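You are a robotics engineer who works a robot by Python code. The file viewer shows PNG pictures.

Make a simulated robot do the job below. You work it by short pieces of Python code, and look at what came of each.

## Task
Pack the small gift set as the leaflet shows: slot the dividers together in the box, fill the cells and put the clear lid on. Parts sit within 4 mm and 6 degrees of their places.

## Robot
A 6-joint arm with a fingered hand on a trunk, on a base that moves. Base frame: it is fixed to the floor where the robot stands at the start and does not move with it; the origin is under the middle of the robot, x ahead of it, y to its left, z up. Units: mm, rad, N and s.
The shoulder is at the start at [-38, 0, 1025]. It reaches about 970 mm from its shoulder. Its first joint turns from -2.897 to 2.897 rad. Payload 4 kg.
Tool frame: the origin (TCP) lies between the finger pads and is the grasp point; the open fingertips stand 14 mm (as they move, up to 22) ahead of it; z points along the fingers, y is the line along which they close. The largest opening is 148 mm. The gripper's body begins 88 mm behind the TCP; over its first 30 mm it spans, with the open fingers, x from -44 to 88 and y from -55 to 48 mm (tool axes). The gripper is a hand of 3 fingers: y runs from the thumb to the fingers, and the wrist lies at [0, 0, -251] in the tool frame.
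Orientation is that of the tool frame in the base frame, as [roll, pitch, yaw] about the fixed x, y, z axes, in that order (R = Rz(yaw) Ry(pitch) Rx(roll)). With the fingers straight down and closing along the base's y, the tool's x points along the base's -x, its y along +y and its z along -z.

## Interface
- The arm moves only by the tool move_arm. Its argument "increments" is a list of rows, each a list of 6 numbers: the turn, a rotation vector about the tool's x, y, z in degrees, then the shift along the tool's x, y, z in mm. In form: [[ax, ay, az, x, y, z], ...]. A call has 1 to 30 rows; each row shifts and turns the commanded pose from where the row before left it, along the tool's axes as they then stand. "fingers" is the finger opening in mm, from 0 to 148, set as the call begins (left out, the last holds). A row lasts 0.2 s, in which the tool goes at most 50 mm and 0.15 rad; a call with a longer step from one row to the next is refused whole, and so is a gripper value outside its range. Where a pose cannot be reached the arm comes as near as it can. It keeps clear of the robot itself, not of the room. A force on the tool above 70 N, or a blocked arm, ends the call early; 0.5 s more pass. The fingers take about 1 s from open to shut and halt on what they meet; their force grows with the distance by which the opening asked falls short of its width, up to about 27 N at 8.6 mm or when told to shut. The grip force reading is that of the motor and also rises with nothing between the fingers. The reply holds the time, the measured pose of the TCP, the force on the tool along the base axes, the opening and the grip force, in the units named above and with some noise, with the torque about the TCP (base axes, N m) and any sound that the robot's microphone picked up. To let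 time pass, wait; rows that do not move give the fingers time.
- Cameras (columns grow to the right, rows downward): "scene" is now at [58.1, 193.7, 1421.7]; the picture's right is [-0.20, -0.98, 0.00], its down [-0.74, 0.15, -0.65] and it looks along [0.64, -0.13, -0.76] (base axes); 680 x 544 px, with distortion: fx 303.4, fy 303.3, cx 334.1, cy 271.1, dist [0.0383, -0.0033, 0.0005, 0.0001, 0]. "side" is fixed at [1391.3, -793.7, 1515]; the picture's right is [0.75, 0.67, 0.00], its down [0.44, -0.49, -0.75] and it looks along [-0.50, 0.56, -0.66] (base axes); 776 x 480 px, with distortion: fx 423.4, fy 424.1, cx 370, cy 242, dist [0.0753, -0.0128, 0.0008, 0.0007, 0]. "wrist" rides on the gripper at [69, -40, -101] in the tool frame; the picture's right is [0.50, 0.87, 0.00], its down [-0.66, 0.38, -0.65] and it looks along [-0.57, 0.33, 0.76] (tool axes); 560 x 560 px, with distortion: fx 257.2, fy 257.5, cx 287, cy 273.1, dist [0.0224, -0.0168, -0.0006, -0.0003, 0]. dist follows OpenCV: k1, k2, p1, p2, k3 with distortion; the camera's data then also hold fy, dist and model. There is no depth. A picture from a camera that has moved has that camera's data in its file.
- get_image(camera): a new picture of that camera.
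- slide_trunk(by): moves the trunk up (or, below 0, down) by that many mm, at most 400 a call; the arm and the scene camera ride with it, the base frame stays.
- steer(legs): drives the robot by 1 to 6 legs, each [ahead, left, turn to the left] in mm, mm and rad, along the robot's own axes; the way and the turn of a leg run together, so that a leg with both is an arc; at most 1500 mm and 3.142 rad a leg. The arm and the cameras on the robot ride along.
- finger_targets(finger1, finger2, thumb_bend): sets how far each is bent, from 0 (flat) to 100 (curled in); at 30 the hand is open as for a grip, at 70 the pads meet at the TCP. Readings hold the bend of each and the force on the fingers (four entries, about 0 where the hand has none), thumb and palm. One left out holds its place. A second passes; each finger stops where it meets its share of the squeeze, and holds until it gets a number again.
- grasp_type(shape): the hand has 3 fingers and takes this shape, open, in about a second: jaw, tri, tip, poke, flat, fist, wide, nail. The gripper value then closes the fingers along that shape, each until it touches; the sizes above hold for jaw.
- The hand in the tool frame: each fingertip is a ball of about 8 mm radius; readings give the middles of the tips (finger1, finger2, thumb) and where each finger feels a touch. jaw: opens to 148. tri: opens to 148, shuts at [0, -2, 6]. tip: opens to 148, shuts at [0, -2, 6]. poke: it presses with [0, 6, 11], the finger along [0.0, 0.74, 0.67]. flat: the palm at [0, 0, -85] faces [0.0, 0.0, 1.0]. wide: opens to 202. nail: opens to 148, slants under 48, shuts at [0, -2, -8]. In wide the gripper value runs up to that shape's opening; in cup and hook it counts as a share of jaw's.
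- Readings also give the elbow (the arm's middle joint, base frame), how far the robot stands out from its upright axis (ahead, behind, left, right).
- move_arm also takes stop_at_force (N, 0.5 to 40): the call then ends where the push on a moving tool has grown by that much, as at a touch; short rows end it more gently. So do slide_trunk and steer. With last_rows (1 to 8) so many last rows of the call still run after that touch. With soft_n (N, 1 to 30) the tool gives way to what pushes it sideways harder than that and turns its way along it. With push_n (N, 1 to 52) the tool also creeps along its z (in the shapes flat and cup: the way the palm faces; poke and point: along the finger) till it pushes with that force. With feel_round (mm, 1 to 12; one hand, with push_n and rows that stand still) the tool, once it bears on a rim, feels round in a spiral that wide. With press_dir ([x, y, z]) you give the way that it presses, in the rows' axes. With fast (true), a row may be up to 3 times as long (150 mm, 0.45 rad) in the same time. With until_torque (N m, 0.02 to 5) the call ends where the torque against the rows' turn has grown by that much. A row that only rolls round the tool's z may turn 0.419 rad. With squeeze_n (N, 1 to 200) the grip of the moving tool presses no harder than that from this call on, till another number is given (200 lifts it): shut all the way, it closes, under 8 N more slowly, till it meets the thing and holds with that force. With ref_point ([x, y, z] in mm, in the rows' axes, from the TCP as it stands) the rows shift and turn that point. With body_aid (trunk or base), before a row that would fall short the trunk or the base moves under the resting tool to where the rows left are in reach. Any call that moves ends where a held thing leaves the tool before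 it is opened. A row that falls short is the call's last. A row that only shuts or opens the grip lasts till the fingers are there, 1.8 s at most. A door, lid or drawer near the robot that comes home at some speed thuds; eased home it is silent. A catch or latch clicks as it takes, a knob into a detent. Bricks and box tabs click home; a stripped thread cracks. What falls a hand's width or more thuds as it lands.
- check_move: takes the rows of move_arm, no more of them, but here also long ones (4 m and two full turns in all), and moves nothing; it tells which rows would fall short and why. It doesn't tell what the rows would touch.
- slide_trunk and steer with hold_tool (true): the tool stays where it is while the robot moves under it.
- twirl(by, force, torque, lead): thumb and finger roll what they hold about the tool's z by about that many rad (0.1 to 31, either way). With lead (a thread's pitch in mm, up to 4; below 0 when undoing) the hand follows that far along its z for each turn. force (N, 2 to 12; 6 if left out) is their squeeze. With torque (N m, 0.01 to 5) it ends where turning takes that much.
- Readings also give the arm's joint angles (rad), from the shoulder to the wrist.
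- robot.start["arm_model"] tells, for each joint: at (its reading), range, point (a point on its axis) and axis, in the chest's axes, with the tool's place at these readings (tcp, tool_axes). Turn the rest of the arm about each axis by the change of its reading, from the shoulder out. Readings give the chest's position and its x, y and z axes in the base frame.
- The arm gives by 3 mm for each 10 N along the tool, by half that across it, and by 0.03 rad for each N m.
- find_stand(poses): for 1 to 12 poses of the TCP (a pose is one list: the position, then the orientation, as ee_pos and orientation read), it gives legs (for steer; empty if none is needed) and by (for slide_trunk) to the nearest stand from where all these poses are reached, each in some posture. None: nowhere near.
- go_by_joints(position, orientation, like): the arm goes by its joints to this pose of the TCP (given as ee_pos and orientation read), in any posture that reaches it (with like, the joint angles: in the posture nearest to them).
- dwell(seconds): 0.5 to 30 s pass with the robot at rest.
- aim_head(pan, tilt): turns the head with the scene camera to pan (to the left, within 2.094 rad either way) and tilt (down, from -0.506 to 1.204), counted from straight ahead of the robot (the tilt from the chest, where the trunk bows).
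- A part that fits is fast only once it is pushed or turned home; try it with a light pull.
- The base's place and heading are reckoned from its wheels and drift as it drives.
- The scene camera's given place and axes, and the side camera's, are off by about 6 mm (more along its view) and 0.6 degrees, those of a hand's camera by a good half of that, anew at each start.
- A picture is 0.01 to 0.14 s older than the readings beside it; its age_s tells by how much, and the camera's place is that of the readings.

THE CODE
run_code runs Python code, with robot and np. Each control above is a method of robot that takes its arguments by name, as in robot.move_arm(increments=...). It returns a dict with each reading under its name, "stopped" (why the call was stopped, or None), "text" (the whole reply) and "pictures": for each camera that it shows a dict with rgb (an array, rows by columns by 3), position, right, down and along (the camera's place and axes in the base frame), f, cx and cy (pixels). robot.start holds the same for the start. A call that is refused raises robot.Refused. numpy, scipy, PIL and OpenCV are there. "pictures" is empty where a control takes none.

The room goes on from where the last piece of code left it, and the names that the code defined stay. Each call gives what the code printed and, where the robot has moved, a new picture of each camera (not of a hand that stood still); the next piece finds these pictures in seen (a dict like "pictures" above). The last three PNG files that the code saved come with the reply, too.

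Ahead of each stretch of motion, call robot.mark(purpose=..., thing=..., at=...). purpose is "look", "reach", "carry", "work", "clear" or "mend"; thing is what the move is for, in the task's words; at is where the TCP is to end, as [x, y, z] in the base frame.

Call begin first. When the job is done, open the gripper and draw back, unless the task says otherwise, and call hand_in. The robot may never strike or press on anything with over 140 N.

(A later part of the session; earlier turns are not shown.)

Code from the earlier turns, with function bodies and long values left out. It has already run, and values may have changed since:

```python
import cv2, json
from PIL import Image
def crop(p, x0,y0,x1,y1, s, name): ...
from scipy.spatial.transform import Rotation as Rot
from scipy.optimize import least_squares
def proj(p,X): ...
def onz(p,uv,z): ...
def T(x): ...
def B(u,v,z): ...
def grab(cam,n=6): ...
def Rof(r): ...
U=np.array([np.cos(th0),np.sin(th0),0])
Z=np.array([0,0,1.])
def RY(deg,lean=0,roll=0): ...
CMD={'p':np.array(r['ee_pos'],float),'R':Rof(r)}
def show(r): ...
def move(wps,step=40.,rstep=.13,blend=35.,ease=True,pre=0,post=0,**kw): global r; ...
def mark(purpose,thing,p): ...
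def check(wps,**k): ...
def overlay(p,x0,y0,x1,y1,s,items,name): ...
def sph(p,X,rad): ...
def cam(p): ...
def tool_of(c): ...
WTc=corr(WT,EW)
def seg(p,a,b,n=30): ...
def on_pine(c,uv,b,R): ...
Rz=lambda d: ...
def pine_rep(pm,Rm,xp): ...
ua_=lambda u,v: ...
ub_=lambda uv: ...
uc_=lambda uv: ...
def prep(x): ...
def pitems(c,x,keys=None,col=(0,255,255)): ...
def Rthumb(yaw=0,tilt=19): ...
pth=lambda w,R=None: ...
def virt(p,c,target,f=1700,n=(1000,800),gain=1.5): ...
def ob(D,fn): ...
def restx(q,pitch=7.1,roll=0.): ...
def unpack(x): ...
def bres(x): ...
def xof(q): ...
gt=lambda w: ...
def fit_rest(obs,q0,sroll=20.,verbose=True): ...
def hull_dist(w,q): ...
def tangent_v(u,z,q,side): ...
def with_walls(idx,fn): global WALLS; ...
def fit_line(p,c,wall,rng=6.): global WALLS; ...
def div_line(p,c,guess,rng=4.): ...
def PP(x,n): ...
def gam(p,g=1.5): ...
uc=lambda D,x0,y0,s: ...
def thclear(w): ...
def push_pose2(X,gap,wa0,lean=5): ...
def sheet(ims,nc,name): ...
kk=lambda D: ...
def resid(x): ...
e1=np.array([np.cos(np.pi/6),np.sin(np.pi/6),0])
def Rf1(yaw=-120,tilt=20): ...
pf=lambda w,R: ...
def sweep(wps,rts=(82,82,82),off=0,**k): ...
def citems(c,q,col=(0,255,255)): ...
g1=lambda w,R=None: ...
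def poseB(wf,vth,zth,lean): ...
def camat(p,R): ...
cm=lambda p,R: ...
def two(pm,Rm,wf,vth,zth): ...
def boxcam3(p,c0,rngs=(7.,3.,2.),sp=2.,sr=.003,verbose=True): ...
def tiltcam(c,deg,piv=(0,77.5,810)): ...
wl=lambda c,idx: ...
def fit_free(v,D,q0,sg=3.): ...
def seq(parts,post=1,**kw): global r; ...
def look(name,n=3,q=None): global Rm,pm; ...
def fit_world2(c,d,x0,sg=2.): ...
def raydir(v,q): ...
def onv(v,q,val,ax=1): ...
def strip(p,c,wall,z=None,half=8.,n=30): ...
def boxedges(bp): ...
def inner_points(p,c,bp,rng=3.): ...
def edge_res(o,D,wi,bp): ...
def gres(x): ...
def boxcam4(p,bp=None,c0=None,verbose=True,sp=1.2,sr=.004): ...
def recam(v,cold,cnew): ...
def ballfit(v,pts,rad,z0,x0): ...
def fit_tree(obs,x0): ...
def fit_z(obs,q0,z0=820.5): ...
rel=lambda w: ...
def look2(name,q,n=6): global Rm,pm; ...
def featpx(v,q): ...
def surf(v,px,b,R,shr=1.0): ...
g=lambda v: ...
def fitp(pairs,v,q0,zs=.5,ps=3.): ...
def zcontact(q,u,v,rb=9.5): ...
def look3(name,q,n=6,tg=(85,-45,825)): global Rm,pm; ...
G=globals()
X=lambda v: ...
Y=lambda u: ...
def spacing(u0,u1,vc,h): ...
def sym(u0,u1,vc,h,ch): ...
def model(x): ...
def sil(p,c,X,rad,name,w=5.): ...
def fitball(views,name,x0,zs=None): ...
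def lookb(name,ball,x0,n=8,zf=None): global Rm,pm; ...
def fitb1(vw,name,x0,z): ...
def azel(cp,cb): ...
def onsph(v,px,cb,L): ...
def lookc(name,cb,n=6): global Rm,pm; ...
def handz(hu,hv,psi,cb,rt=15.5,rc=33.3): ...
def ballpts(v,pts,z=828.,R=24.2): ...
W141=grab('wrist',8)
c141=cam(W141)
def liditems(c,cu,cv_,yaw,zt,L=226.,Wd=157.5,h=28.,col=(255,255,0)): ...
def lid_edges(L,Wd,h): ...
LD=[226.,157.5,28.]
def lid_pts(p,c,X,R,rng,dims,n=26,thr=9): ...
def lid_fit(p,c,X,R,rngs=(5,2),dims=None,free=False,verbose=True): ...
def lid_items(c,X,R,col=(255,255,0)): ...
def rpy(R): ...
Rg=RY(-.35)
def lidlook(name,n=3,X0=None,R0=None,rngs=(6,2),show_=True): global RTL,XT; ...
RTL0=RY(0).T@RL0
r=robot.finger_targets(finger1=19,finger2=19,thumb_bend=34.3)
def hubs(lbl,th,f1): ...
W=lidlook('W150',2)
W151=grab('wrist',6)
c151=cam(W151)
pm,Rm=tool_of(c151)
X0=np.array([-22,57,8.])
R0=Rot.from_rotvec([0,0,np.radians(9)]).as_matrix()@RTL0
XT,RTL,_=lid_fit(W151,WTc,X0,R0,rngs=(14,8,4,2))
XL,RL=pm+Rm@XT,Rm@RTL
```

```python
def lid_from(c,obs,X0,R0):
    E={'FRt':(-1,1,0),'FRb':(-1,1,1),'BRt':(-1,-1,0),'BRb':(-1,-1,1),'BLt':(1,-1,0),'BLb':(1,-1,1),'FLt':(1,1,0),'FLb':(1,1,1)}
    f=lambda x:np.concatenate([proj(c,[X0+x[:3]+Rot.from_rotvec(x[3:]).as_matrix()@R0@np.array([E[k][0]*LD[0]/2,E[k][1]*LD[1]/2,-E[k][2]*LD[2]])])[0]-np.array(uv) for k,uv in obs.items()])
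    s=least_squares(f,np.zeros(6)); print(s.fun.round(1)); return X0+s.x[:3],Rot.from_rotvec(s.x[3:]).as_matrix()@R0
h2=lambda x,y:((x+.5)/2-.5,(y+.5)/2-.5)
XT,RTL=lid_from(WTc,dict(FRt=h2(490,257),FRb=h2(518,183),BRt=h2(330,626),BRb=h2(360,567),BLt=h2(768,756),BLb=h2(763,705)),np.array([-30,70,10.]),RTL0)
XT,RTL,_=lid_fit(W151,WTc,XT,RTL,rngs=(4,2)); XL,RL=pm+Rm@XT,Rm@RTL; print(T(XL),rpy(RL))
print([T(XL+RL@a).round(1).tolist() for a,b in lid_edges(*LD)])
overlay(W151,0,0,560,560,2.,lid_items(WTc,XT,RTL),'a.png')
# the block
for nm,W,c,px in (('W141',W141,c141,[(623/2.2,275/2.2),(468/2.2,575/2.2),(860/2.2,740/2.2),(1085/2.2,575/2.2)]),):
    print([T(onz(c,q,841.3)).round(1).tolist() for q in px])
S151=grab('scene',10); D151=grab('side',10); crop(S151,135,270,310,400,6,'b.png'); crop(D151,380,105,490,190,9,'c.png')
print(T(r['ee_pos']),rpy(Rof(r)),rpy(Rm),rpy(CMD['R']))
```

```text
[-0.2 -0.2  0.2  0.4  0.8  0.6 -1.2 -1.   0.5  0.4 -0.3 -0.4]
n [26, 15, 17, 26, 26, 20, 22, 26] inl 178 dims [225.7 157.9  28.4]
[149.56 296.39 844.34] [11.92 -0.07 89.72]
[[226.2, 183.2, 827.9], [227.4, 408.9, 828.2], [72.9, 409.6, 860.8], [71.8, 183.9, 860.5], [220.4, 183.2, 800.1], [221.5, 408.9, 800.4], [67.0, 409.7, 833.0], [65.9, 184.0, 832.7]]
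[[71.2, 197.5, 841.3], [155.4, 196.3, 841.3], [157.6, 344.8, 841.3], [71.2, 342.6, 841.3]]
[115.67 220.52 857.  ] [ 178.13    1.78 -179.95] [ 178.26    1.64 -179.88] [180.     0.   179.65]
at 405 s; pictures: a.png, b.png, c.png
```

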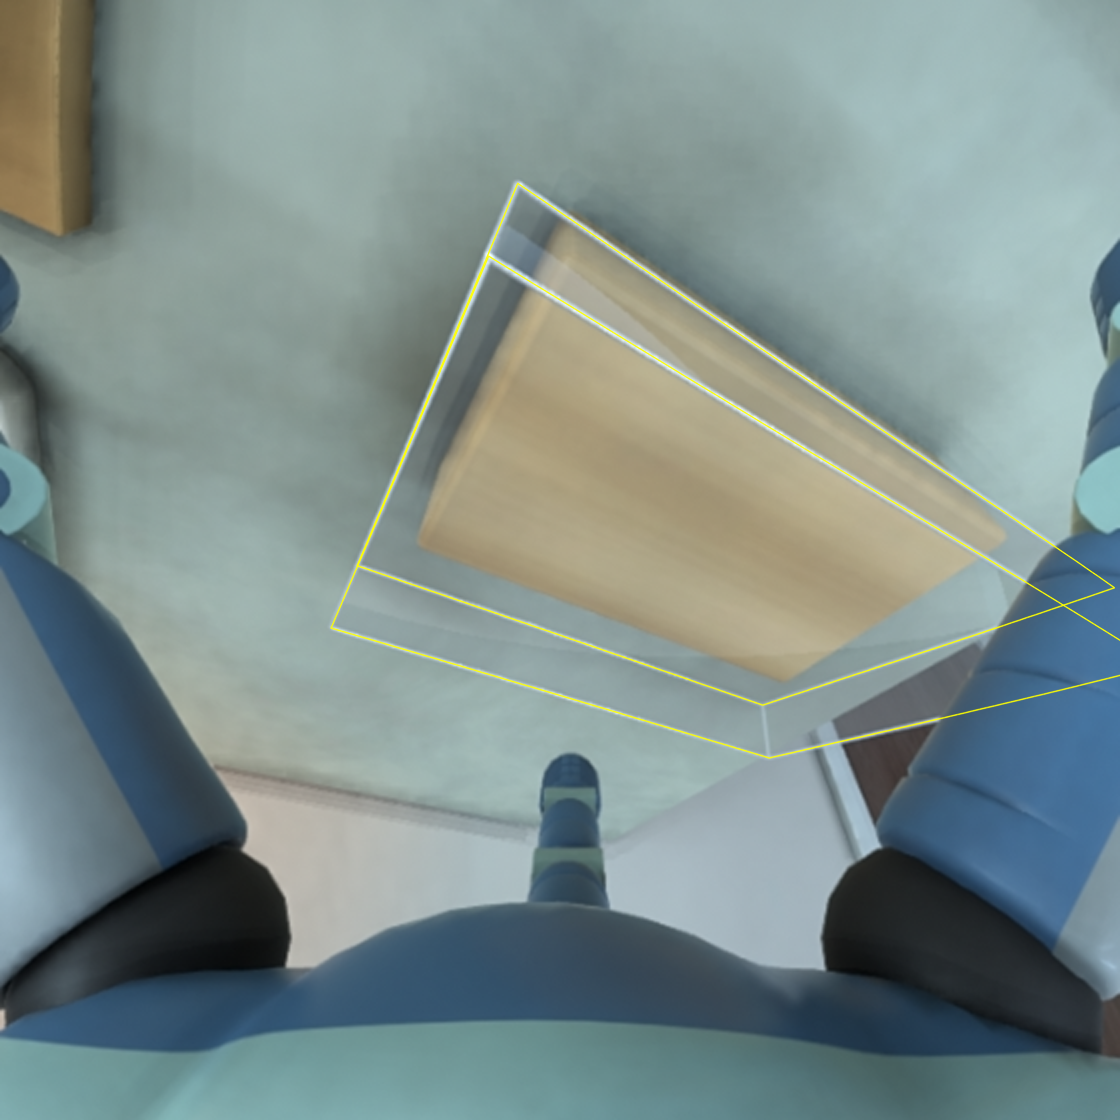

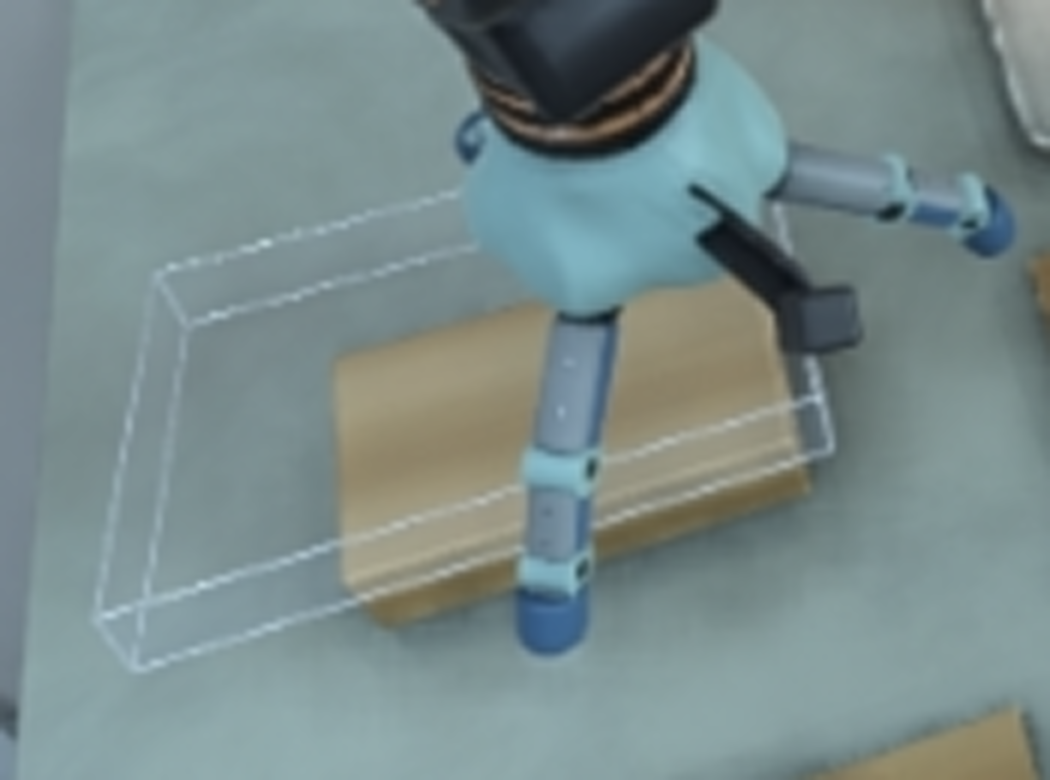

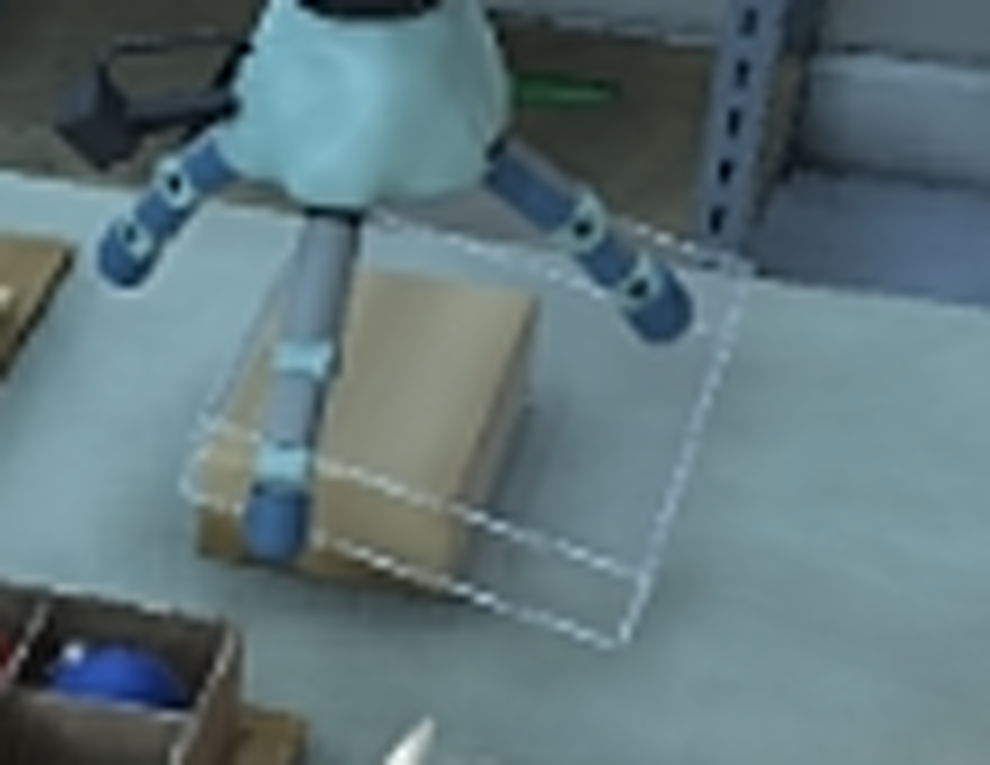

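```python
def fview(W,e,tipr,tipz,lbl,dip=None):
    X_=e*tipr+Z*tipz; c=WTc; al=(X_-Z*6)-c['position']; d=np.linalg.norm(al); al/=d; rt=e-(e@al)*al; rt/=np.linalg.norm(rt); dn=np.cross(al,rt)
    if dn@Z<0: dn=-dn
    n=(460,460); f=10*d; v=dict(c); v.update(right=rt,down=dn,along=al,f=f,fy=f,cx=n[0]/2,cy=n[1]/2,dist=[0,0,0,0,0])
    xx,yy=np.meshgrid(np.arange(n[0]),np.arange(n[1])); D=al+((xx-n[0]/2)/f)[...,None]*rt+((yy-n[1]/2)/f)[...,None]*dn
    uv=proj(c,(c['position']+D*100).reshape(-1,3)).reshape(n[1],n[0],2).astype(np.float32); v['rgb']=cv2.remap(W['rgb'],uv[...,0],uv[...,1],cv2.INTER_CUBIC)
    it=[('line',sph(v,X_,8),(255,255,0)),('pt',proj(v,[X_]),(255,0,0))]
    if dip: it+=[('line',seg(v,X_,e*dip[0]+Z*dip[1]),(255,0,0)),('line',sph(v,e*dip[0]+Z*dip[1],9),(0,255,0))]
    overlay(v,0,0,460,460,1,it,'a.png'); im=np.array(Image.open('a.png')); cv2.putText(im,lbl,(3,15),0,.5,(255,0,0),1); return im
et=np.array([0,-1.,0])
tiles=[fview(W143,et,94.8,-2.2,'th174',(90.6,-23.4)),fview(W148,et,75.5,6.7,'th131',(77.5,-15.5)),fview(W132,et,22.2,6.3,'th31',(38.5,-10)),fview(W143,e1,99.6,-3.9,'f1 174',(91.4,-24.6)),fview(W148,e1,96.8,-3.8,'f1 131',(90,-24.5)),fview(W132,e1,22.7,6.4,'f1 31',(38.5,-10))]
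Image.fromarray(np.vstack([np.hstack(tiles[:3]),np.hstack(tiles[3:])])).save('a.png')
crop(D151,410,130,470,165,22,'c.png')
```

```text
at 405 s; pictures: a.png, c.png
```

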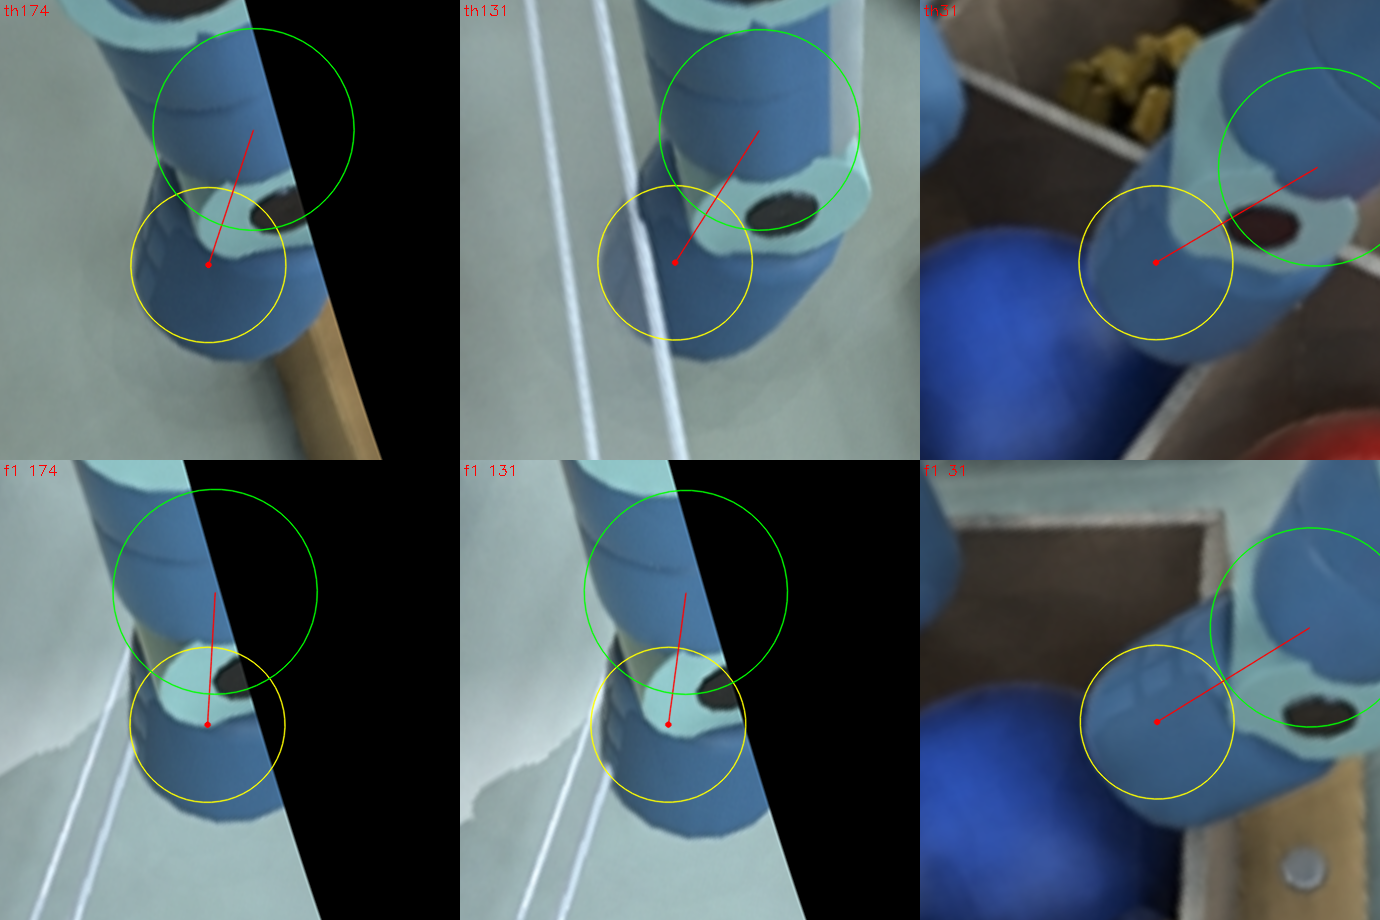

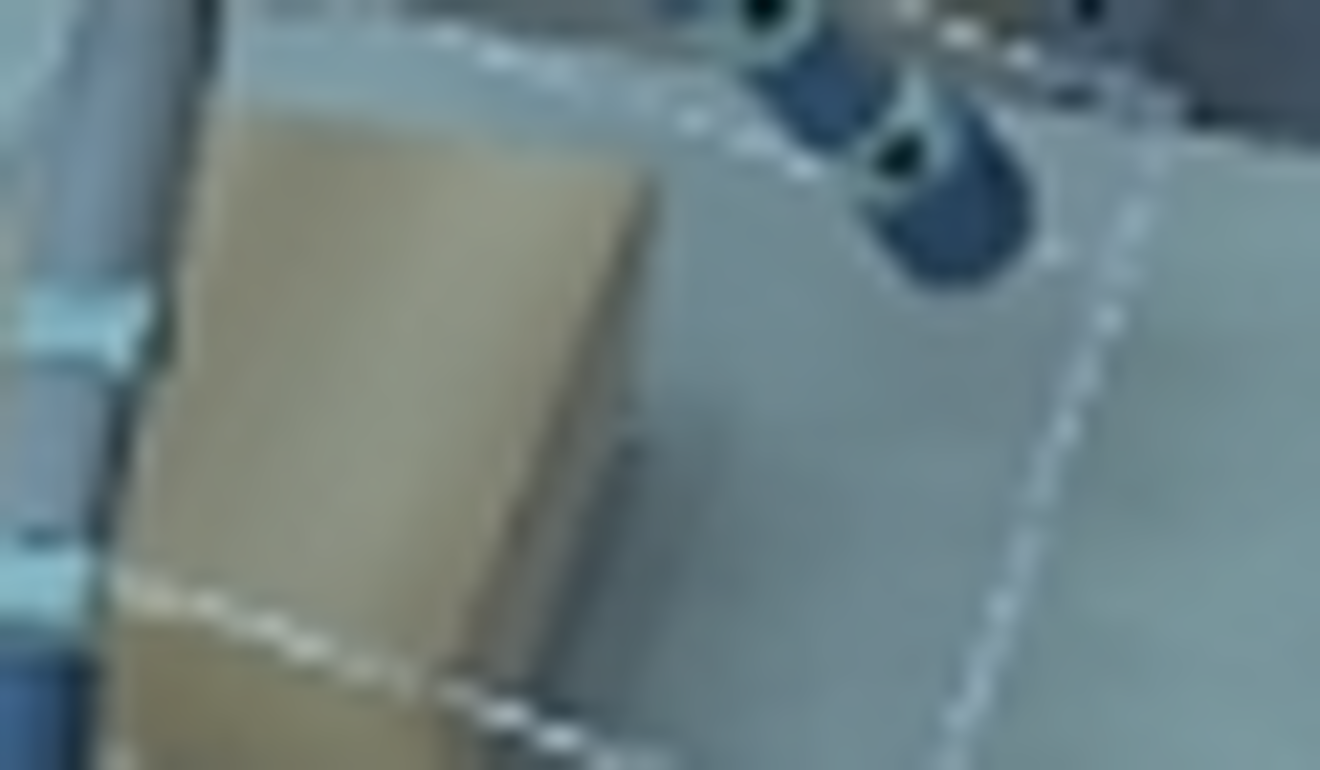

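```python
pm,Rm=tool_of(c151); CMD['p'],CMD['R']=(pm+np.array(r['ee_pos']))/2,Rm.copy()
Rg2=RL@RTL0.T; XT_goal=np.array([0,49.,-10.])
pg=XL-Rg2@XT_goal; print(T(pg),rpy(Rg2))
wps=[(pg-Rg2[:,2]*14,Rg2)]
print(check(wps+[(pg,Rg2),(pg+Z*70,RY(0))],step=20))
mark('mend','clear lid',pg)
move(wps,step=14,rstep=.07,post=2,fingers=202)
W=lidlook('W152',4,XT_goal+[0,0,14],RTL0,rngs=(10,4,2))
overlay(W,0,0,560,560,2.,lid_items(WTc,XT,RTL),'a.png')
```

```text
[147.25 247.42 834.49] [179.93 -11.92 179.73]
every row is in reach
fingertips at the last pose, as now bent (base frame): [[636.0, 239.0, 906.0], [807.0, 317.0, 901.0], [787.0, 130.0, 911.0]]
t 406.0 tcp [149.09 245.11 840.  ] err [-1.05 -2.28 -8.19] rot err [-1.82, 1.96, -0.18] F [-0.75 -0.2   0.2 ] M [-0.04, 0.01, -0.01] w 199.8 grip 0.1 [0.0, 0.0, 0.1, 0.0, 0.0, 0.0] tips [[93.7, 53.7, -11.2], [-96.6, 54.9, -11.9], [-0.3, -108.8, -13.6]] j [-0.583, 0.801, 0.0, 1.103, -0.024, 1.311, -1.1] stopped None
   > mean force: [-0.52, -0.07, 0.18]
   > joints allow a turn about the tool's z of: [4.014, -1.92]
n [26, 5, 11, 22, 26, 14, 16, 24] inl 144 dims [225.7 157.9  28.4]
lid in tool [ 1.34 49.98 -8.61] tilt [-1.89 -2.11 -0.44]
at 406 s; pictures: scene, wrist, side, a.png
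```

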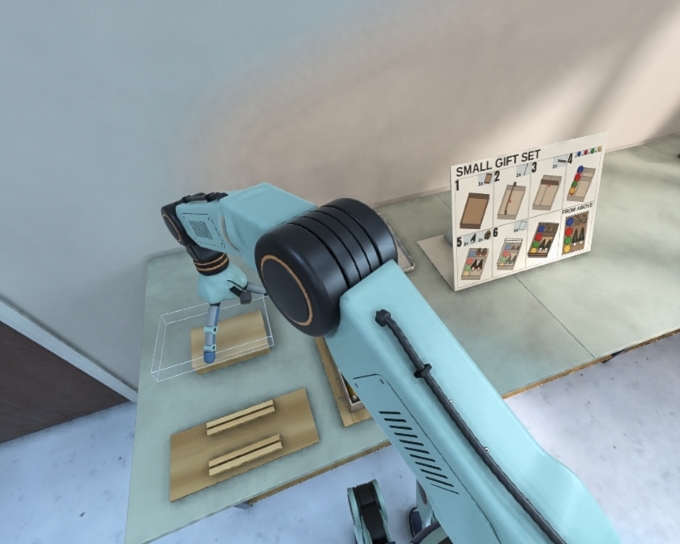

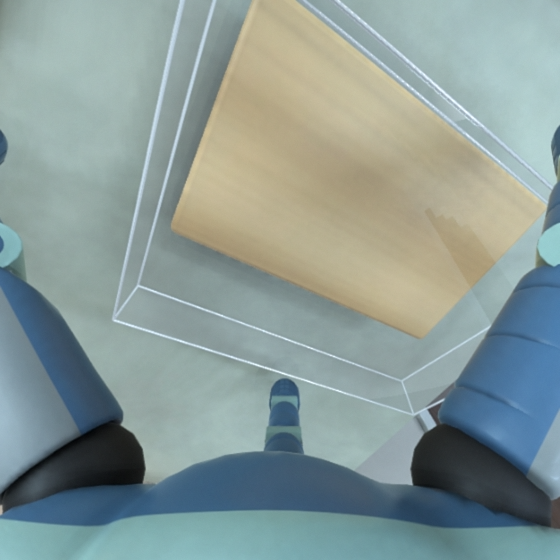

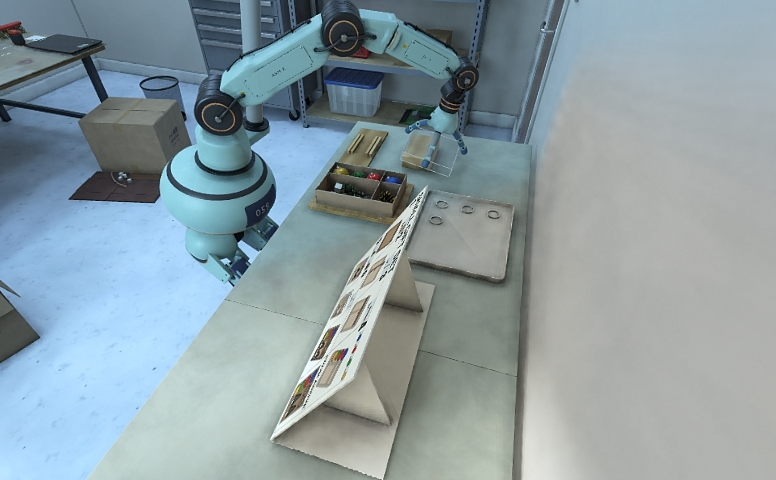

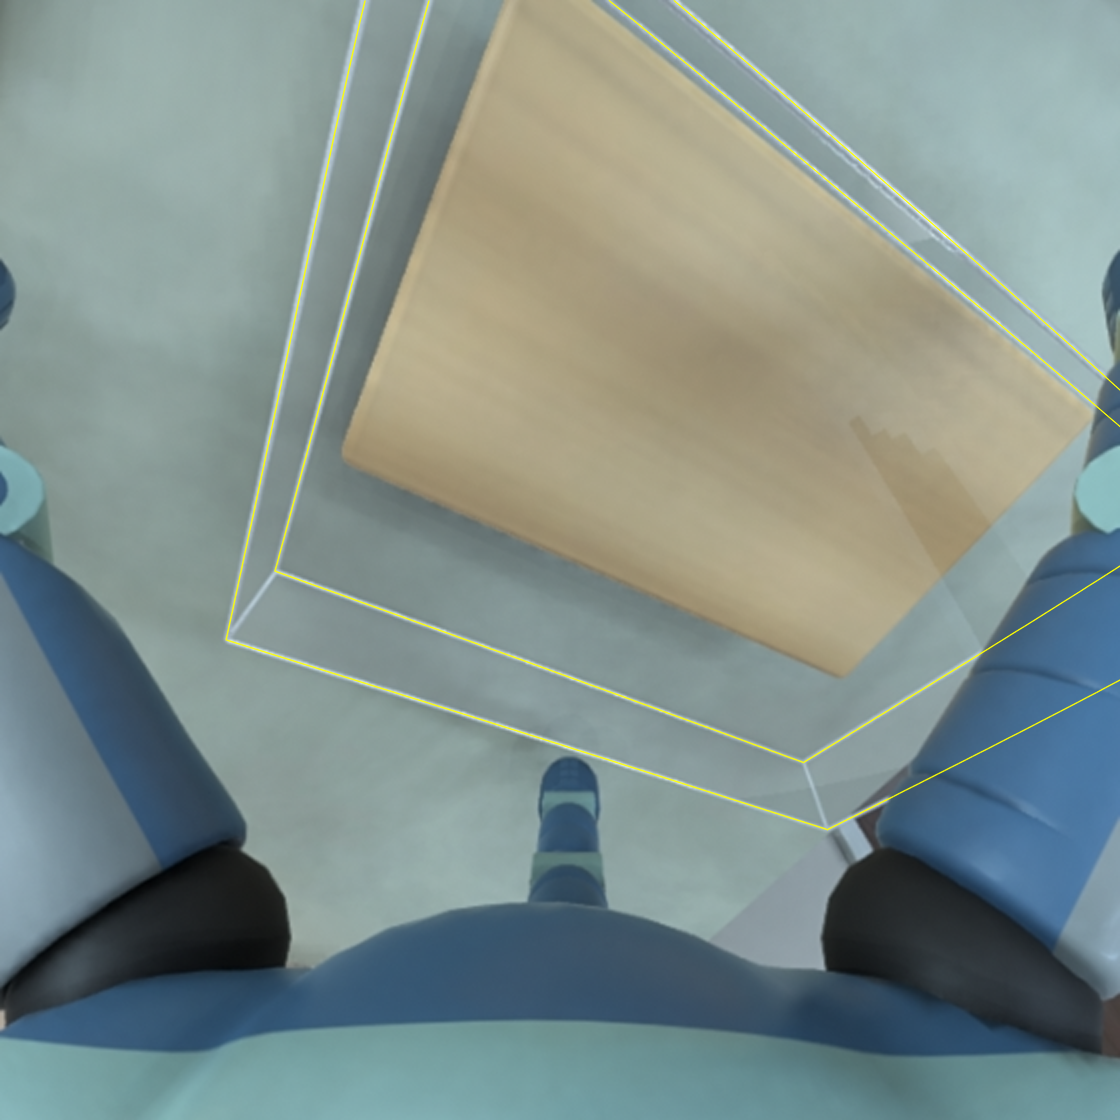

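```python
c152=cam(W152); pm,Rm=tool_of(c152); CMD['p'],CMD['R']=pm.copy(),Rm.copy()
Rr=RTL@RTL0.T; XT_goal=np.array([-.3,49.5,-10.]); pr=XT-Rr@XT_goal; print(pr)
move([(CMD['p']+CMD['R']@pr,CMD['R']@Rr)],step=3,rstep=.025,ease=False,post=1)
W=lidlook('W153',3,XT_goal,RTL0)
```

```text
[0.86 0.84 3.02]
t 406.9 tcp [146.32 246.5  835.5 ] err [-1.99 -0.76 -0.55] rot err [0.21, -0.27, -0.02] F [ 0.06 -0.58 -0.4 ] M [0.01, 0.02, -0.02] w 199.8 grip 0.0 [0.0, 0.0, 0.0, 0.1, 0.0, 0.0] tips [[93.7, 53.7, -11.2], [-96.6, 54.9, -11.9], [-0.3, -108.8, -13.6]] j [-0.579, 0.759, 0.0, 1.189, -0.01, 1.216, -1.115] stopped None
   > joints allow a turn about the tool's z of: [4.014, -1.745]
n [26, 7, 11, 22, 26, 15, 16, 24] inl 147 dims [225.7 157.9  28.4]
lid in tool [ -0.83  50.03 -10.71] tilt [0.12 0.1  0.04]
at 407 s; pictures: scene, wrist, side
```

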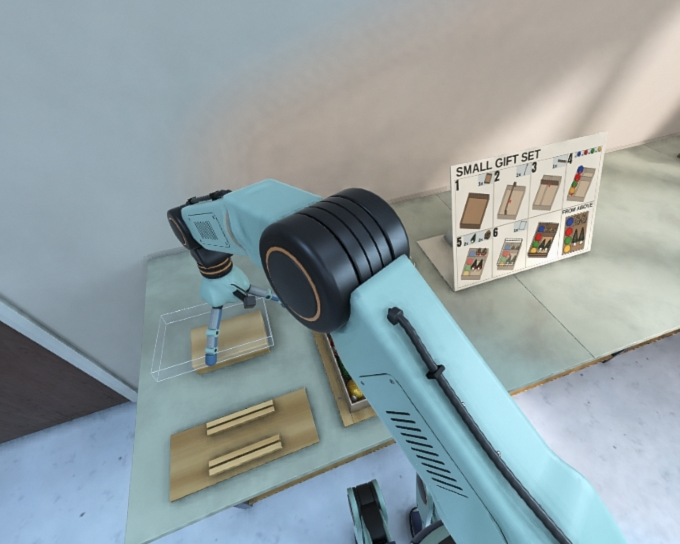

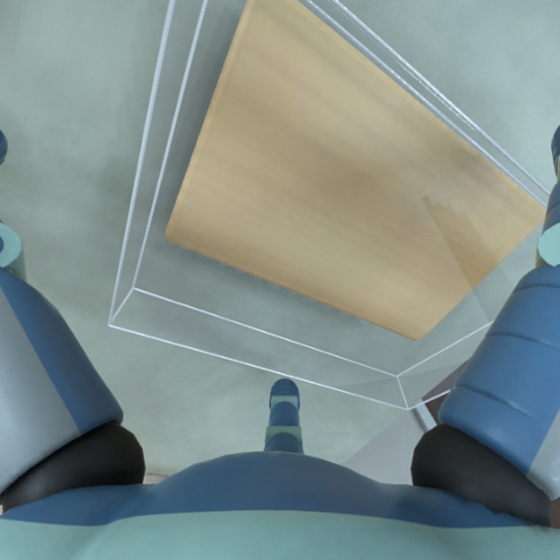

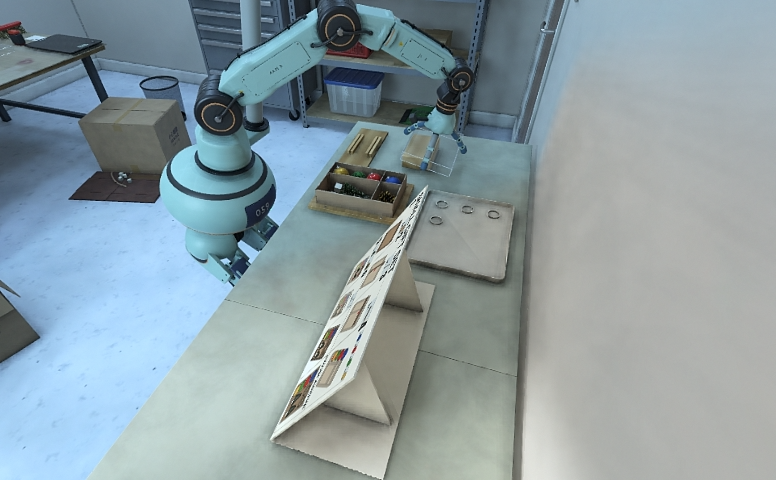

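```python
move([],pre=2,fingers=170,squeeze_n=14); print(r['bend'])
W=lidlook('W154',3)
overlay(W,0,0,560,560,2.,lid_items(WTc,XT,RTL),'a.png')
```

```text
t 408.8 tcp [148.39 246.21 837.7 ] err [ 0.08 -1.05  1.65] rot err [0.54, -0.33, -0.2] F [0.52 0.64 2.8 ] M [0.14, -0.05, -0.03] w 174.3 grip 11.4 [8.4, 8.6, 0.1, 0.0, 0.0, 0.1] tips [[87.1, 44.4, -5.1], [-86.1, 45.1, -3.8], [-0.5, -81.8, 4.5]] j [-0.578, 0.757, 0.0, 1.189, -0.007, 1.216, -1.117] stopped None
   > mean force: [0.34, 0.87, 2.27]
   > touch: [[80.2, 44.8, -7.7], [-79.8, 44.1, -8.4], -]
   > joints allow a turn about the tool's z of: [4.014, -1.745]
[16.0, 17.0, 25.0]
n [25, 0, 8, 1, 26, 0, 14, 0] inl 74 dims [225.7 157.9  28.4]
lid in tool [ 1.03 49.72 -7.99] tilt [ 0.42 -0.33  0.14]
at 409 s; pictures: scene, wrist, side, a.png
```

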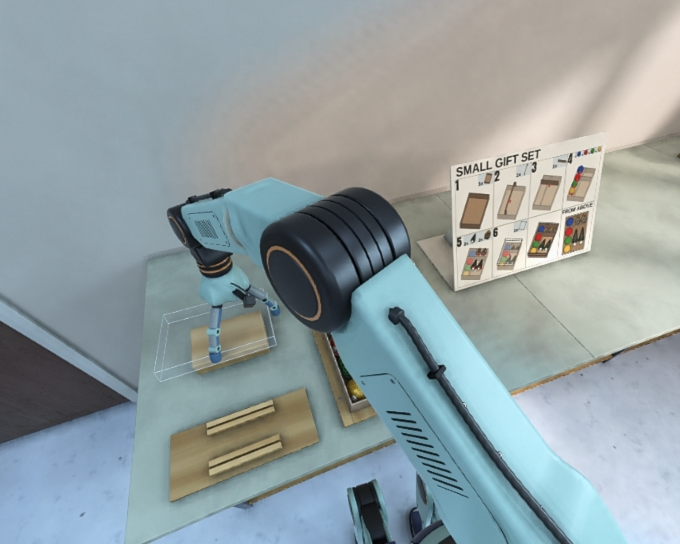

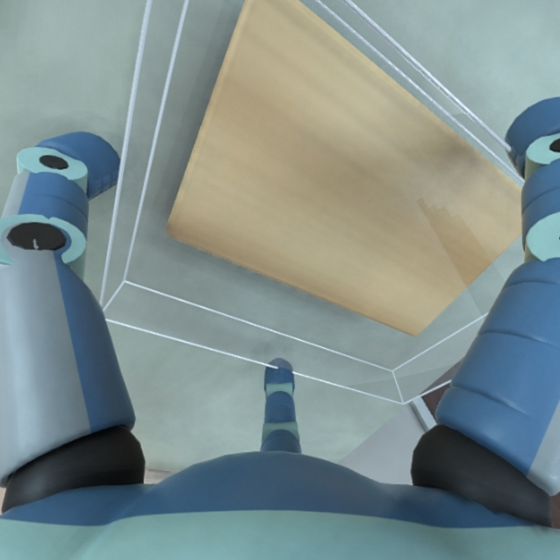

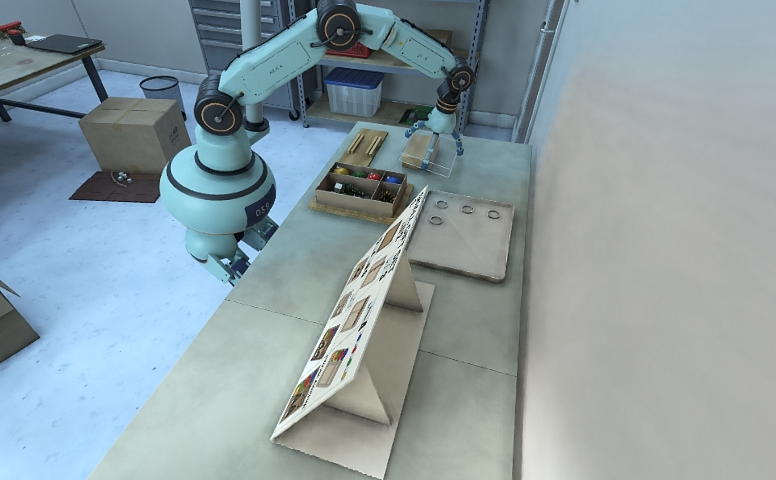

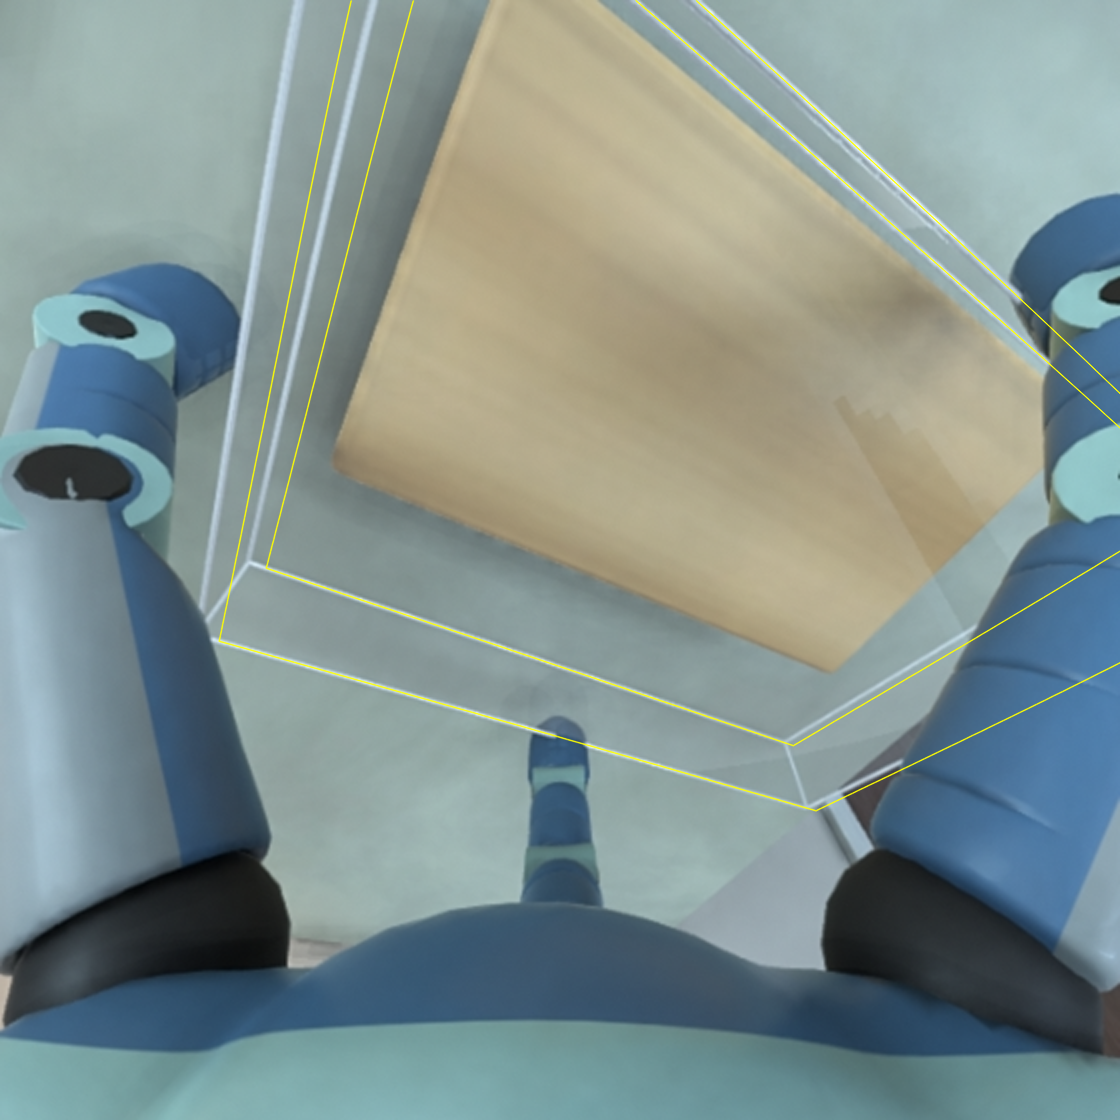

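```python
W=lidlook('W155',3,np.array([1.,42,-8]),RTL0,rngs=(6,2))
overlay(W,0,0,560,560,2.,lid_items(WTc,XT,RTL),'a.png'); print(r['t'])
```

```text
n [25, 8, 8, 21, 26, 15, 14, 23] inl 140 dims [225.7 157.9  28.4]
lid in tool [ 1.06 44.32 -7.97] tilt [ 0.43 -0.35  0.11]
408.8
at 409 s; pictures: a.png
```

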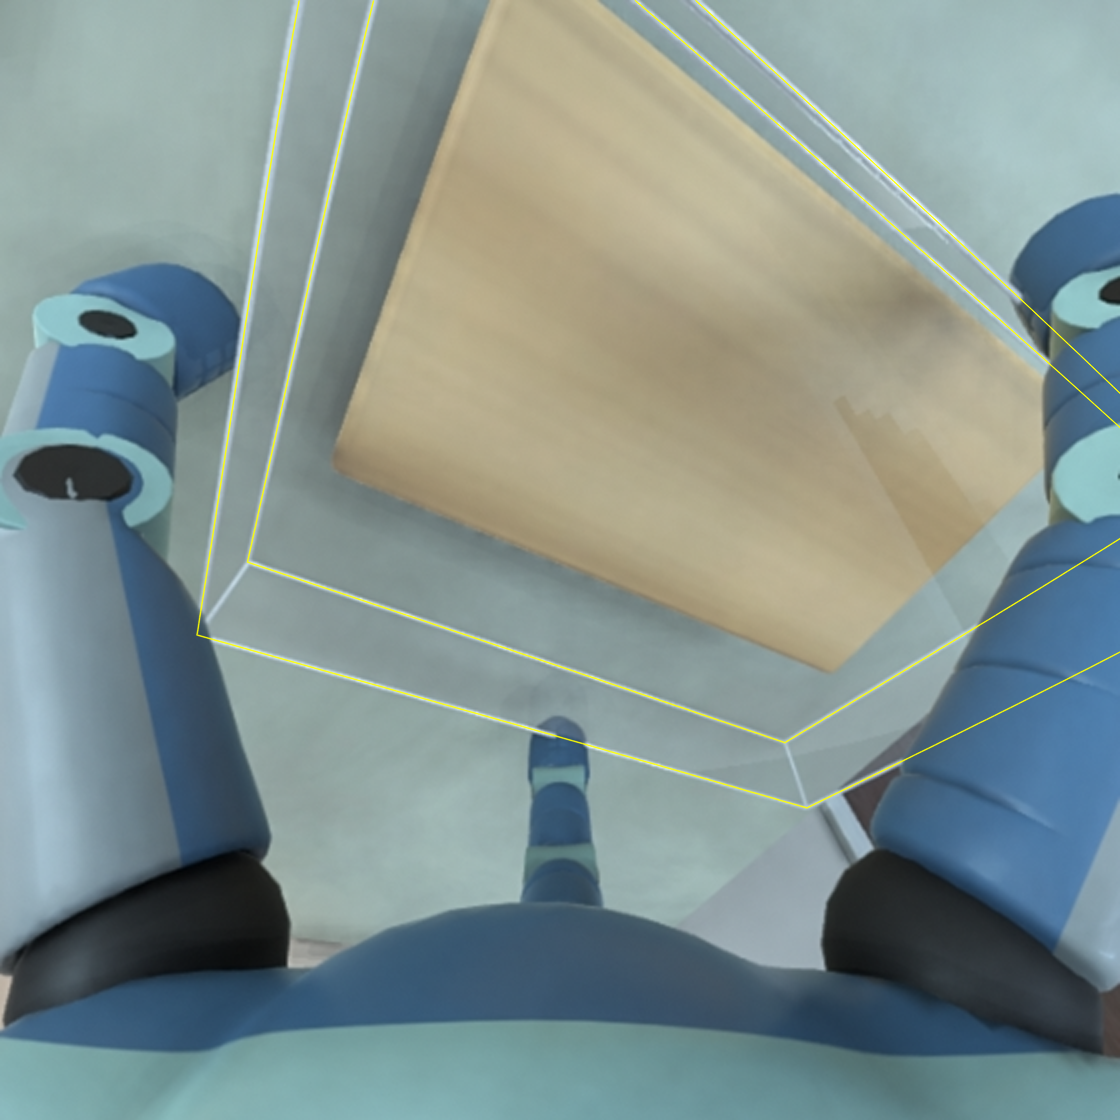

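```python
mark('carry','clear lid',B(-41,1,849))
move([(CMD['p']-CMD['R'][:,2]*9-U*2,CMD['R'])],step=2.2,post=1)
W=lidlook('W156',1,rngs=(6,2)); W=lidlook('W157',2)
```

```text
t 410.6 tcp [147.18 246.21 843.9 ] err [-0.98 -1.03 -0.96] rot err [0.15, -0.33, -0.06] F [-1.19 -0.44 -0.5 ] M [-0.01, 0.0, 0.05] w 173.6 grip 10.8 [8.3, 8.5, 0.0, 0.0, 0.0, 0.0] tips [[87.0, 45.7, -3.6], [-85.9, 44.0, -4.3], [-0.5, -81.6, 4.4]] j [-0.581, 0.75, 0.0, 1.18, -0.01, 1.236, -1.114] stopped None
   > touch: [[81.2, 43.3, -6.9], [-79.3, 43.9, -6.9], -]
   > joints allow a turn about the tool's z of: [4.014, -1.745]
n [25, 9, 8, 20, 26, 16, 14, 23] inl 141 dims [225.7 157.9  28.4]
lid in tool [ 1.23 43.65 -6.61] tilt [ 1.3  -0.2   0.22]
n [25, 9, 8, 20, 26, 16, 14, 23] inl 141 dims [225.7 157.9  28.4]
lid in tool [ 1.23 43.65 -6.6 ] tilt [ 1.3  -0.21  0.22]
at 411 s; pictures: scene, wrist, side
```

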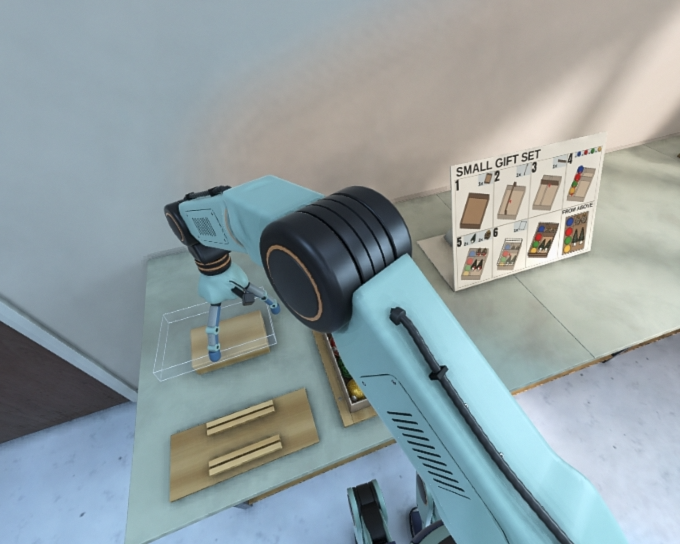

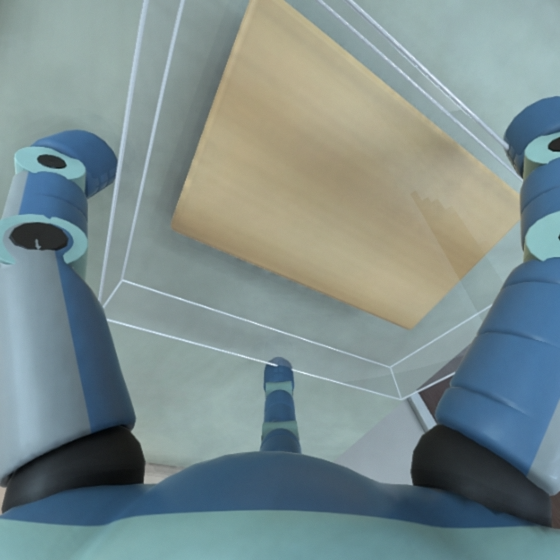

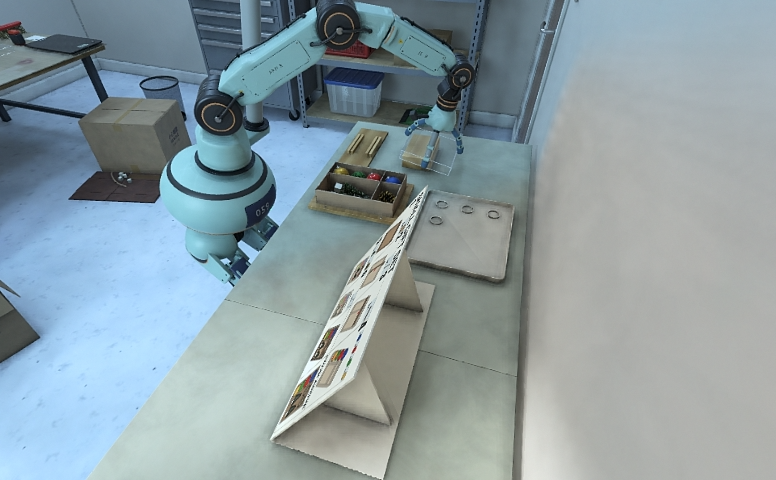

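```python
r=robot.dwell(seconds=2.5); show(r)
W=lidlook('W158',2); c=cam(W); pm,Rm=tool_of(c); XL,RL=pm+Rm@XT,Rm@RTL; print([T(XL+RL@a).round(1).tolist() for a,b in lid_edges(*LD)])
```

```text
t 413.1 tcp [147.18 246.21 843.8 ] err [-0.98 -1.03 -1.06] rot err [0.15, -0.33, -0.06] F [ 0.64 -0.52 -0.1 ] M [-0.01, 0.02, 0.03] w 172.4 grip 0.1 [14.5, 14.5, 0.1, 0.0, 0.1, 0.0] tips [[85.3, 47.8, -4.3], [-84.4, 47.9, -3.5], [0.5, -93.3, -0.7]] j [-0.581, 0.75, 0.0, 1.18, -0.01, 1.236, -1.114] stopped None
   > mean force: [0.03, 0.08, -0.27]
   > touch: [[79.6, 47.7, -4.4], [-80.5, 47.4, -3.8], -]
n [24, 0, 9, 0, 25, 0, 13, 22] inl 93 dims [225.7 157.9  28.4]
lid in tool [ 0.49 37.06 -4.09] tilt [-1.34 -0.13 -0.16]
[[224.1, 171.2, 829.0], [225.9, 396.8, 835.2], [71.2, 397.3, 866.8], [69.4, 171.6, 860.7], [218.4, 172.0, 801.2], [220.2, 397.6, 807.3], [65.6, 398.1, 839.0], [63.7, 172.4, 832.9]]
at 413 s; pictures: scene, wrist, side
```

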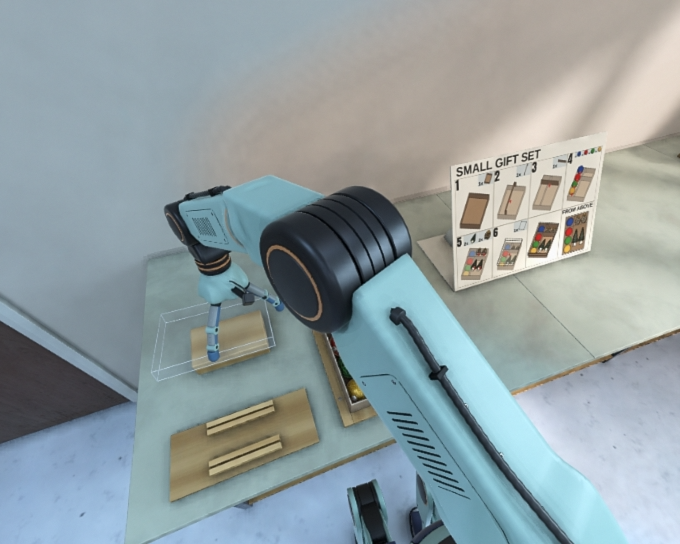

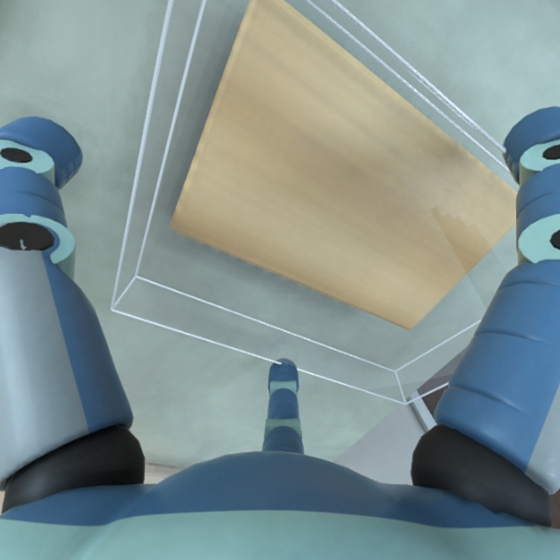

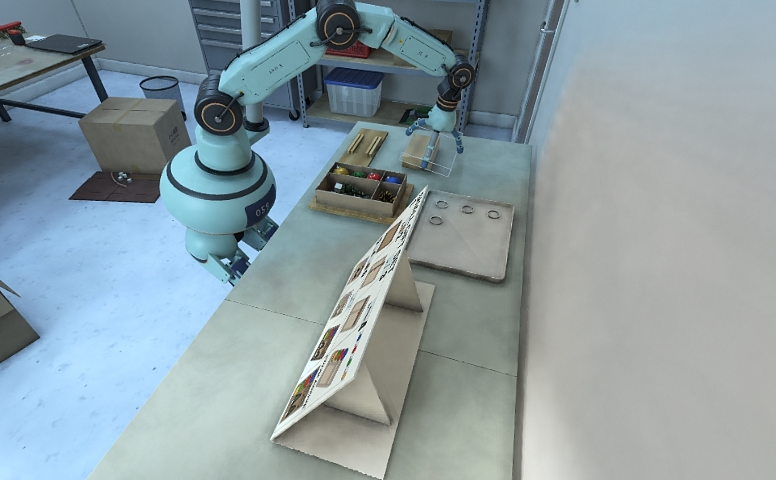

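```python
def lidlook(name,n=2,X0=None,R0=None,rngs=(5,2),show_=True):
    global XT,RTL
    W=grab('wrist',n); G[name]=W
    if X0 is None: X0,R0=XT,RTL
    best=None
    for dy in (0,6,-6,12):
        pts=lid_pts(W,WTc,X0+[0,dy,0],R0,rngs[0],LD); n_=len(pts)
        if best is None or n_>best[0]+8: best=(n_,dy)
    XT,RTL,_=lid_fit(W,WTc,X0+[0,best[1],0],R0,rngs=rngs,verbose=show_)
    e=Rot.from_matrix(RTL@RTL0.T).as_rotvec(degrees=True); print('lid in tool',XT.round(2),'tilt',e.round(2)); return W
W=lidlook('W159',3,np.array([.5,47,-4.]),RTL0); c=cam(W); pm,Rm=tool_of(c); XL,RL=pm+Rm@XT,Rm@RTL; print([T(XL+RL@a).round(1).tolist() for a,b in lid_edges(*LD)])
overlay(W,0,0,560,560,2.,lid_items(WTc,XT,RTL),'a.png'); print(r['text'])
```

```text
n [25, 7, 9, 22, 26, 14, 13, 23] inl 139 dims [225.7 157.9  28.4]
lid in tool [ 0.55 46.83 -4.17] tilt [-1.3  -0.21 -0.15]
[[224.1, 181.0, 829.4], [226.0, 406.6, 835.3], [71.2, 407.0, 866.7], [69.4, 181.4, 860.8], [218.5, 181.8, 801.5], [220.3, 407.4, 807.5], [65.6, 407.8, 838.9], [63.7, 182.2, 833.0]]
t: 413.1
ee_pos: [742.3, 225.8, 843.8]
orientation: [3.138, -0.201, -2.717]
ft_force: [0.8, -0.2, -0.1]
mean force: [0.03, 0.08, -0.27]
ft_torque: [-0.02, 0.01, 0.03]
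width: 172.4
finger_force: 0.1
shape: wide
bend: [17.0, 16.0, 12.0]
finger forces: [14.5, 14.5, 0.1, 0.0, 0.1, 0.0]
fingertips: [[85.3, 47.8, -4.3], [-84.4, 47.9, -3.5], [0.5, -93.3, -0.7]]
touch: [[79.6, 47.7, -4.4], [-80.5, 47.4, -3.8], -]
joint angles: [-0.581, 0.75, 0.0, 1.18, -0.01, 1.236, -1.114]
elbow: [592.2, -6.0, 1229.4]
trunk travel left (down, up): [-178.0, 139.0]
robot x, y, heading: [406.5, -225.5, 0.295]
stands out: [562.0, 313.0, 406.0, 260.0]
chest position: [342.7, -244.4, 1032.8]
chest axes: [[0.9401, 0.2854, -0.1866], [-0.2905, 0.9569, 0.0], [0.1785, 0.0542, 0.9824]]
head pan, tilt: [-0.202, 0.86]
stops so far: 1
at 413 s; pictures: a.png
```

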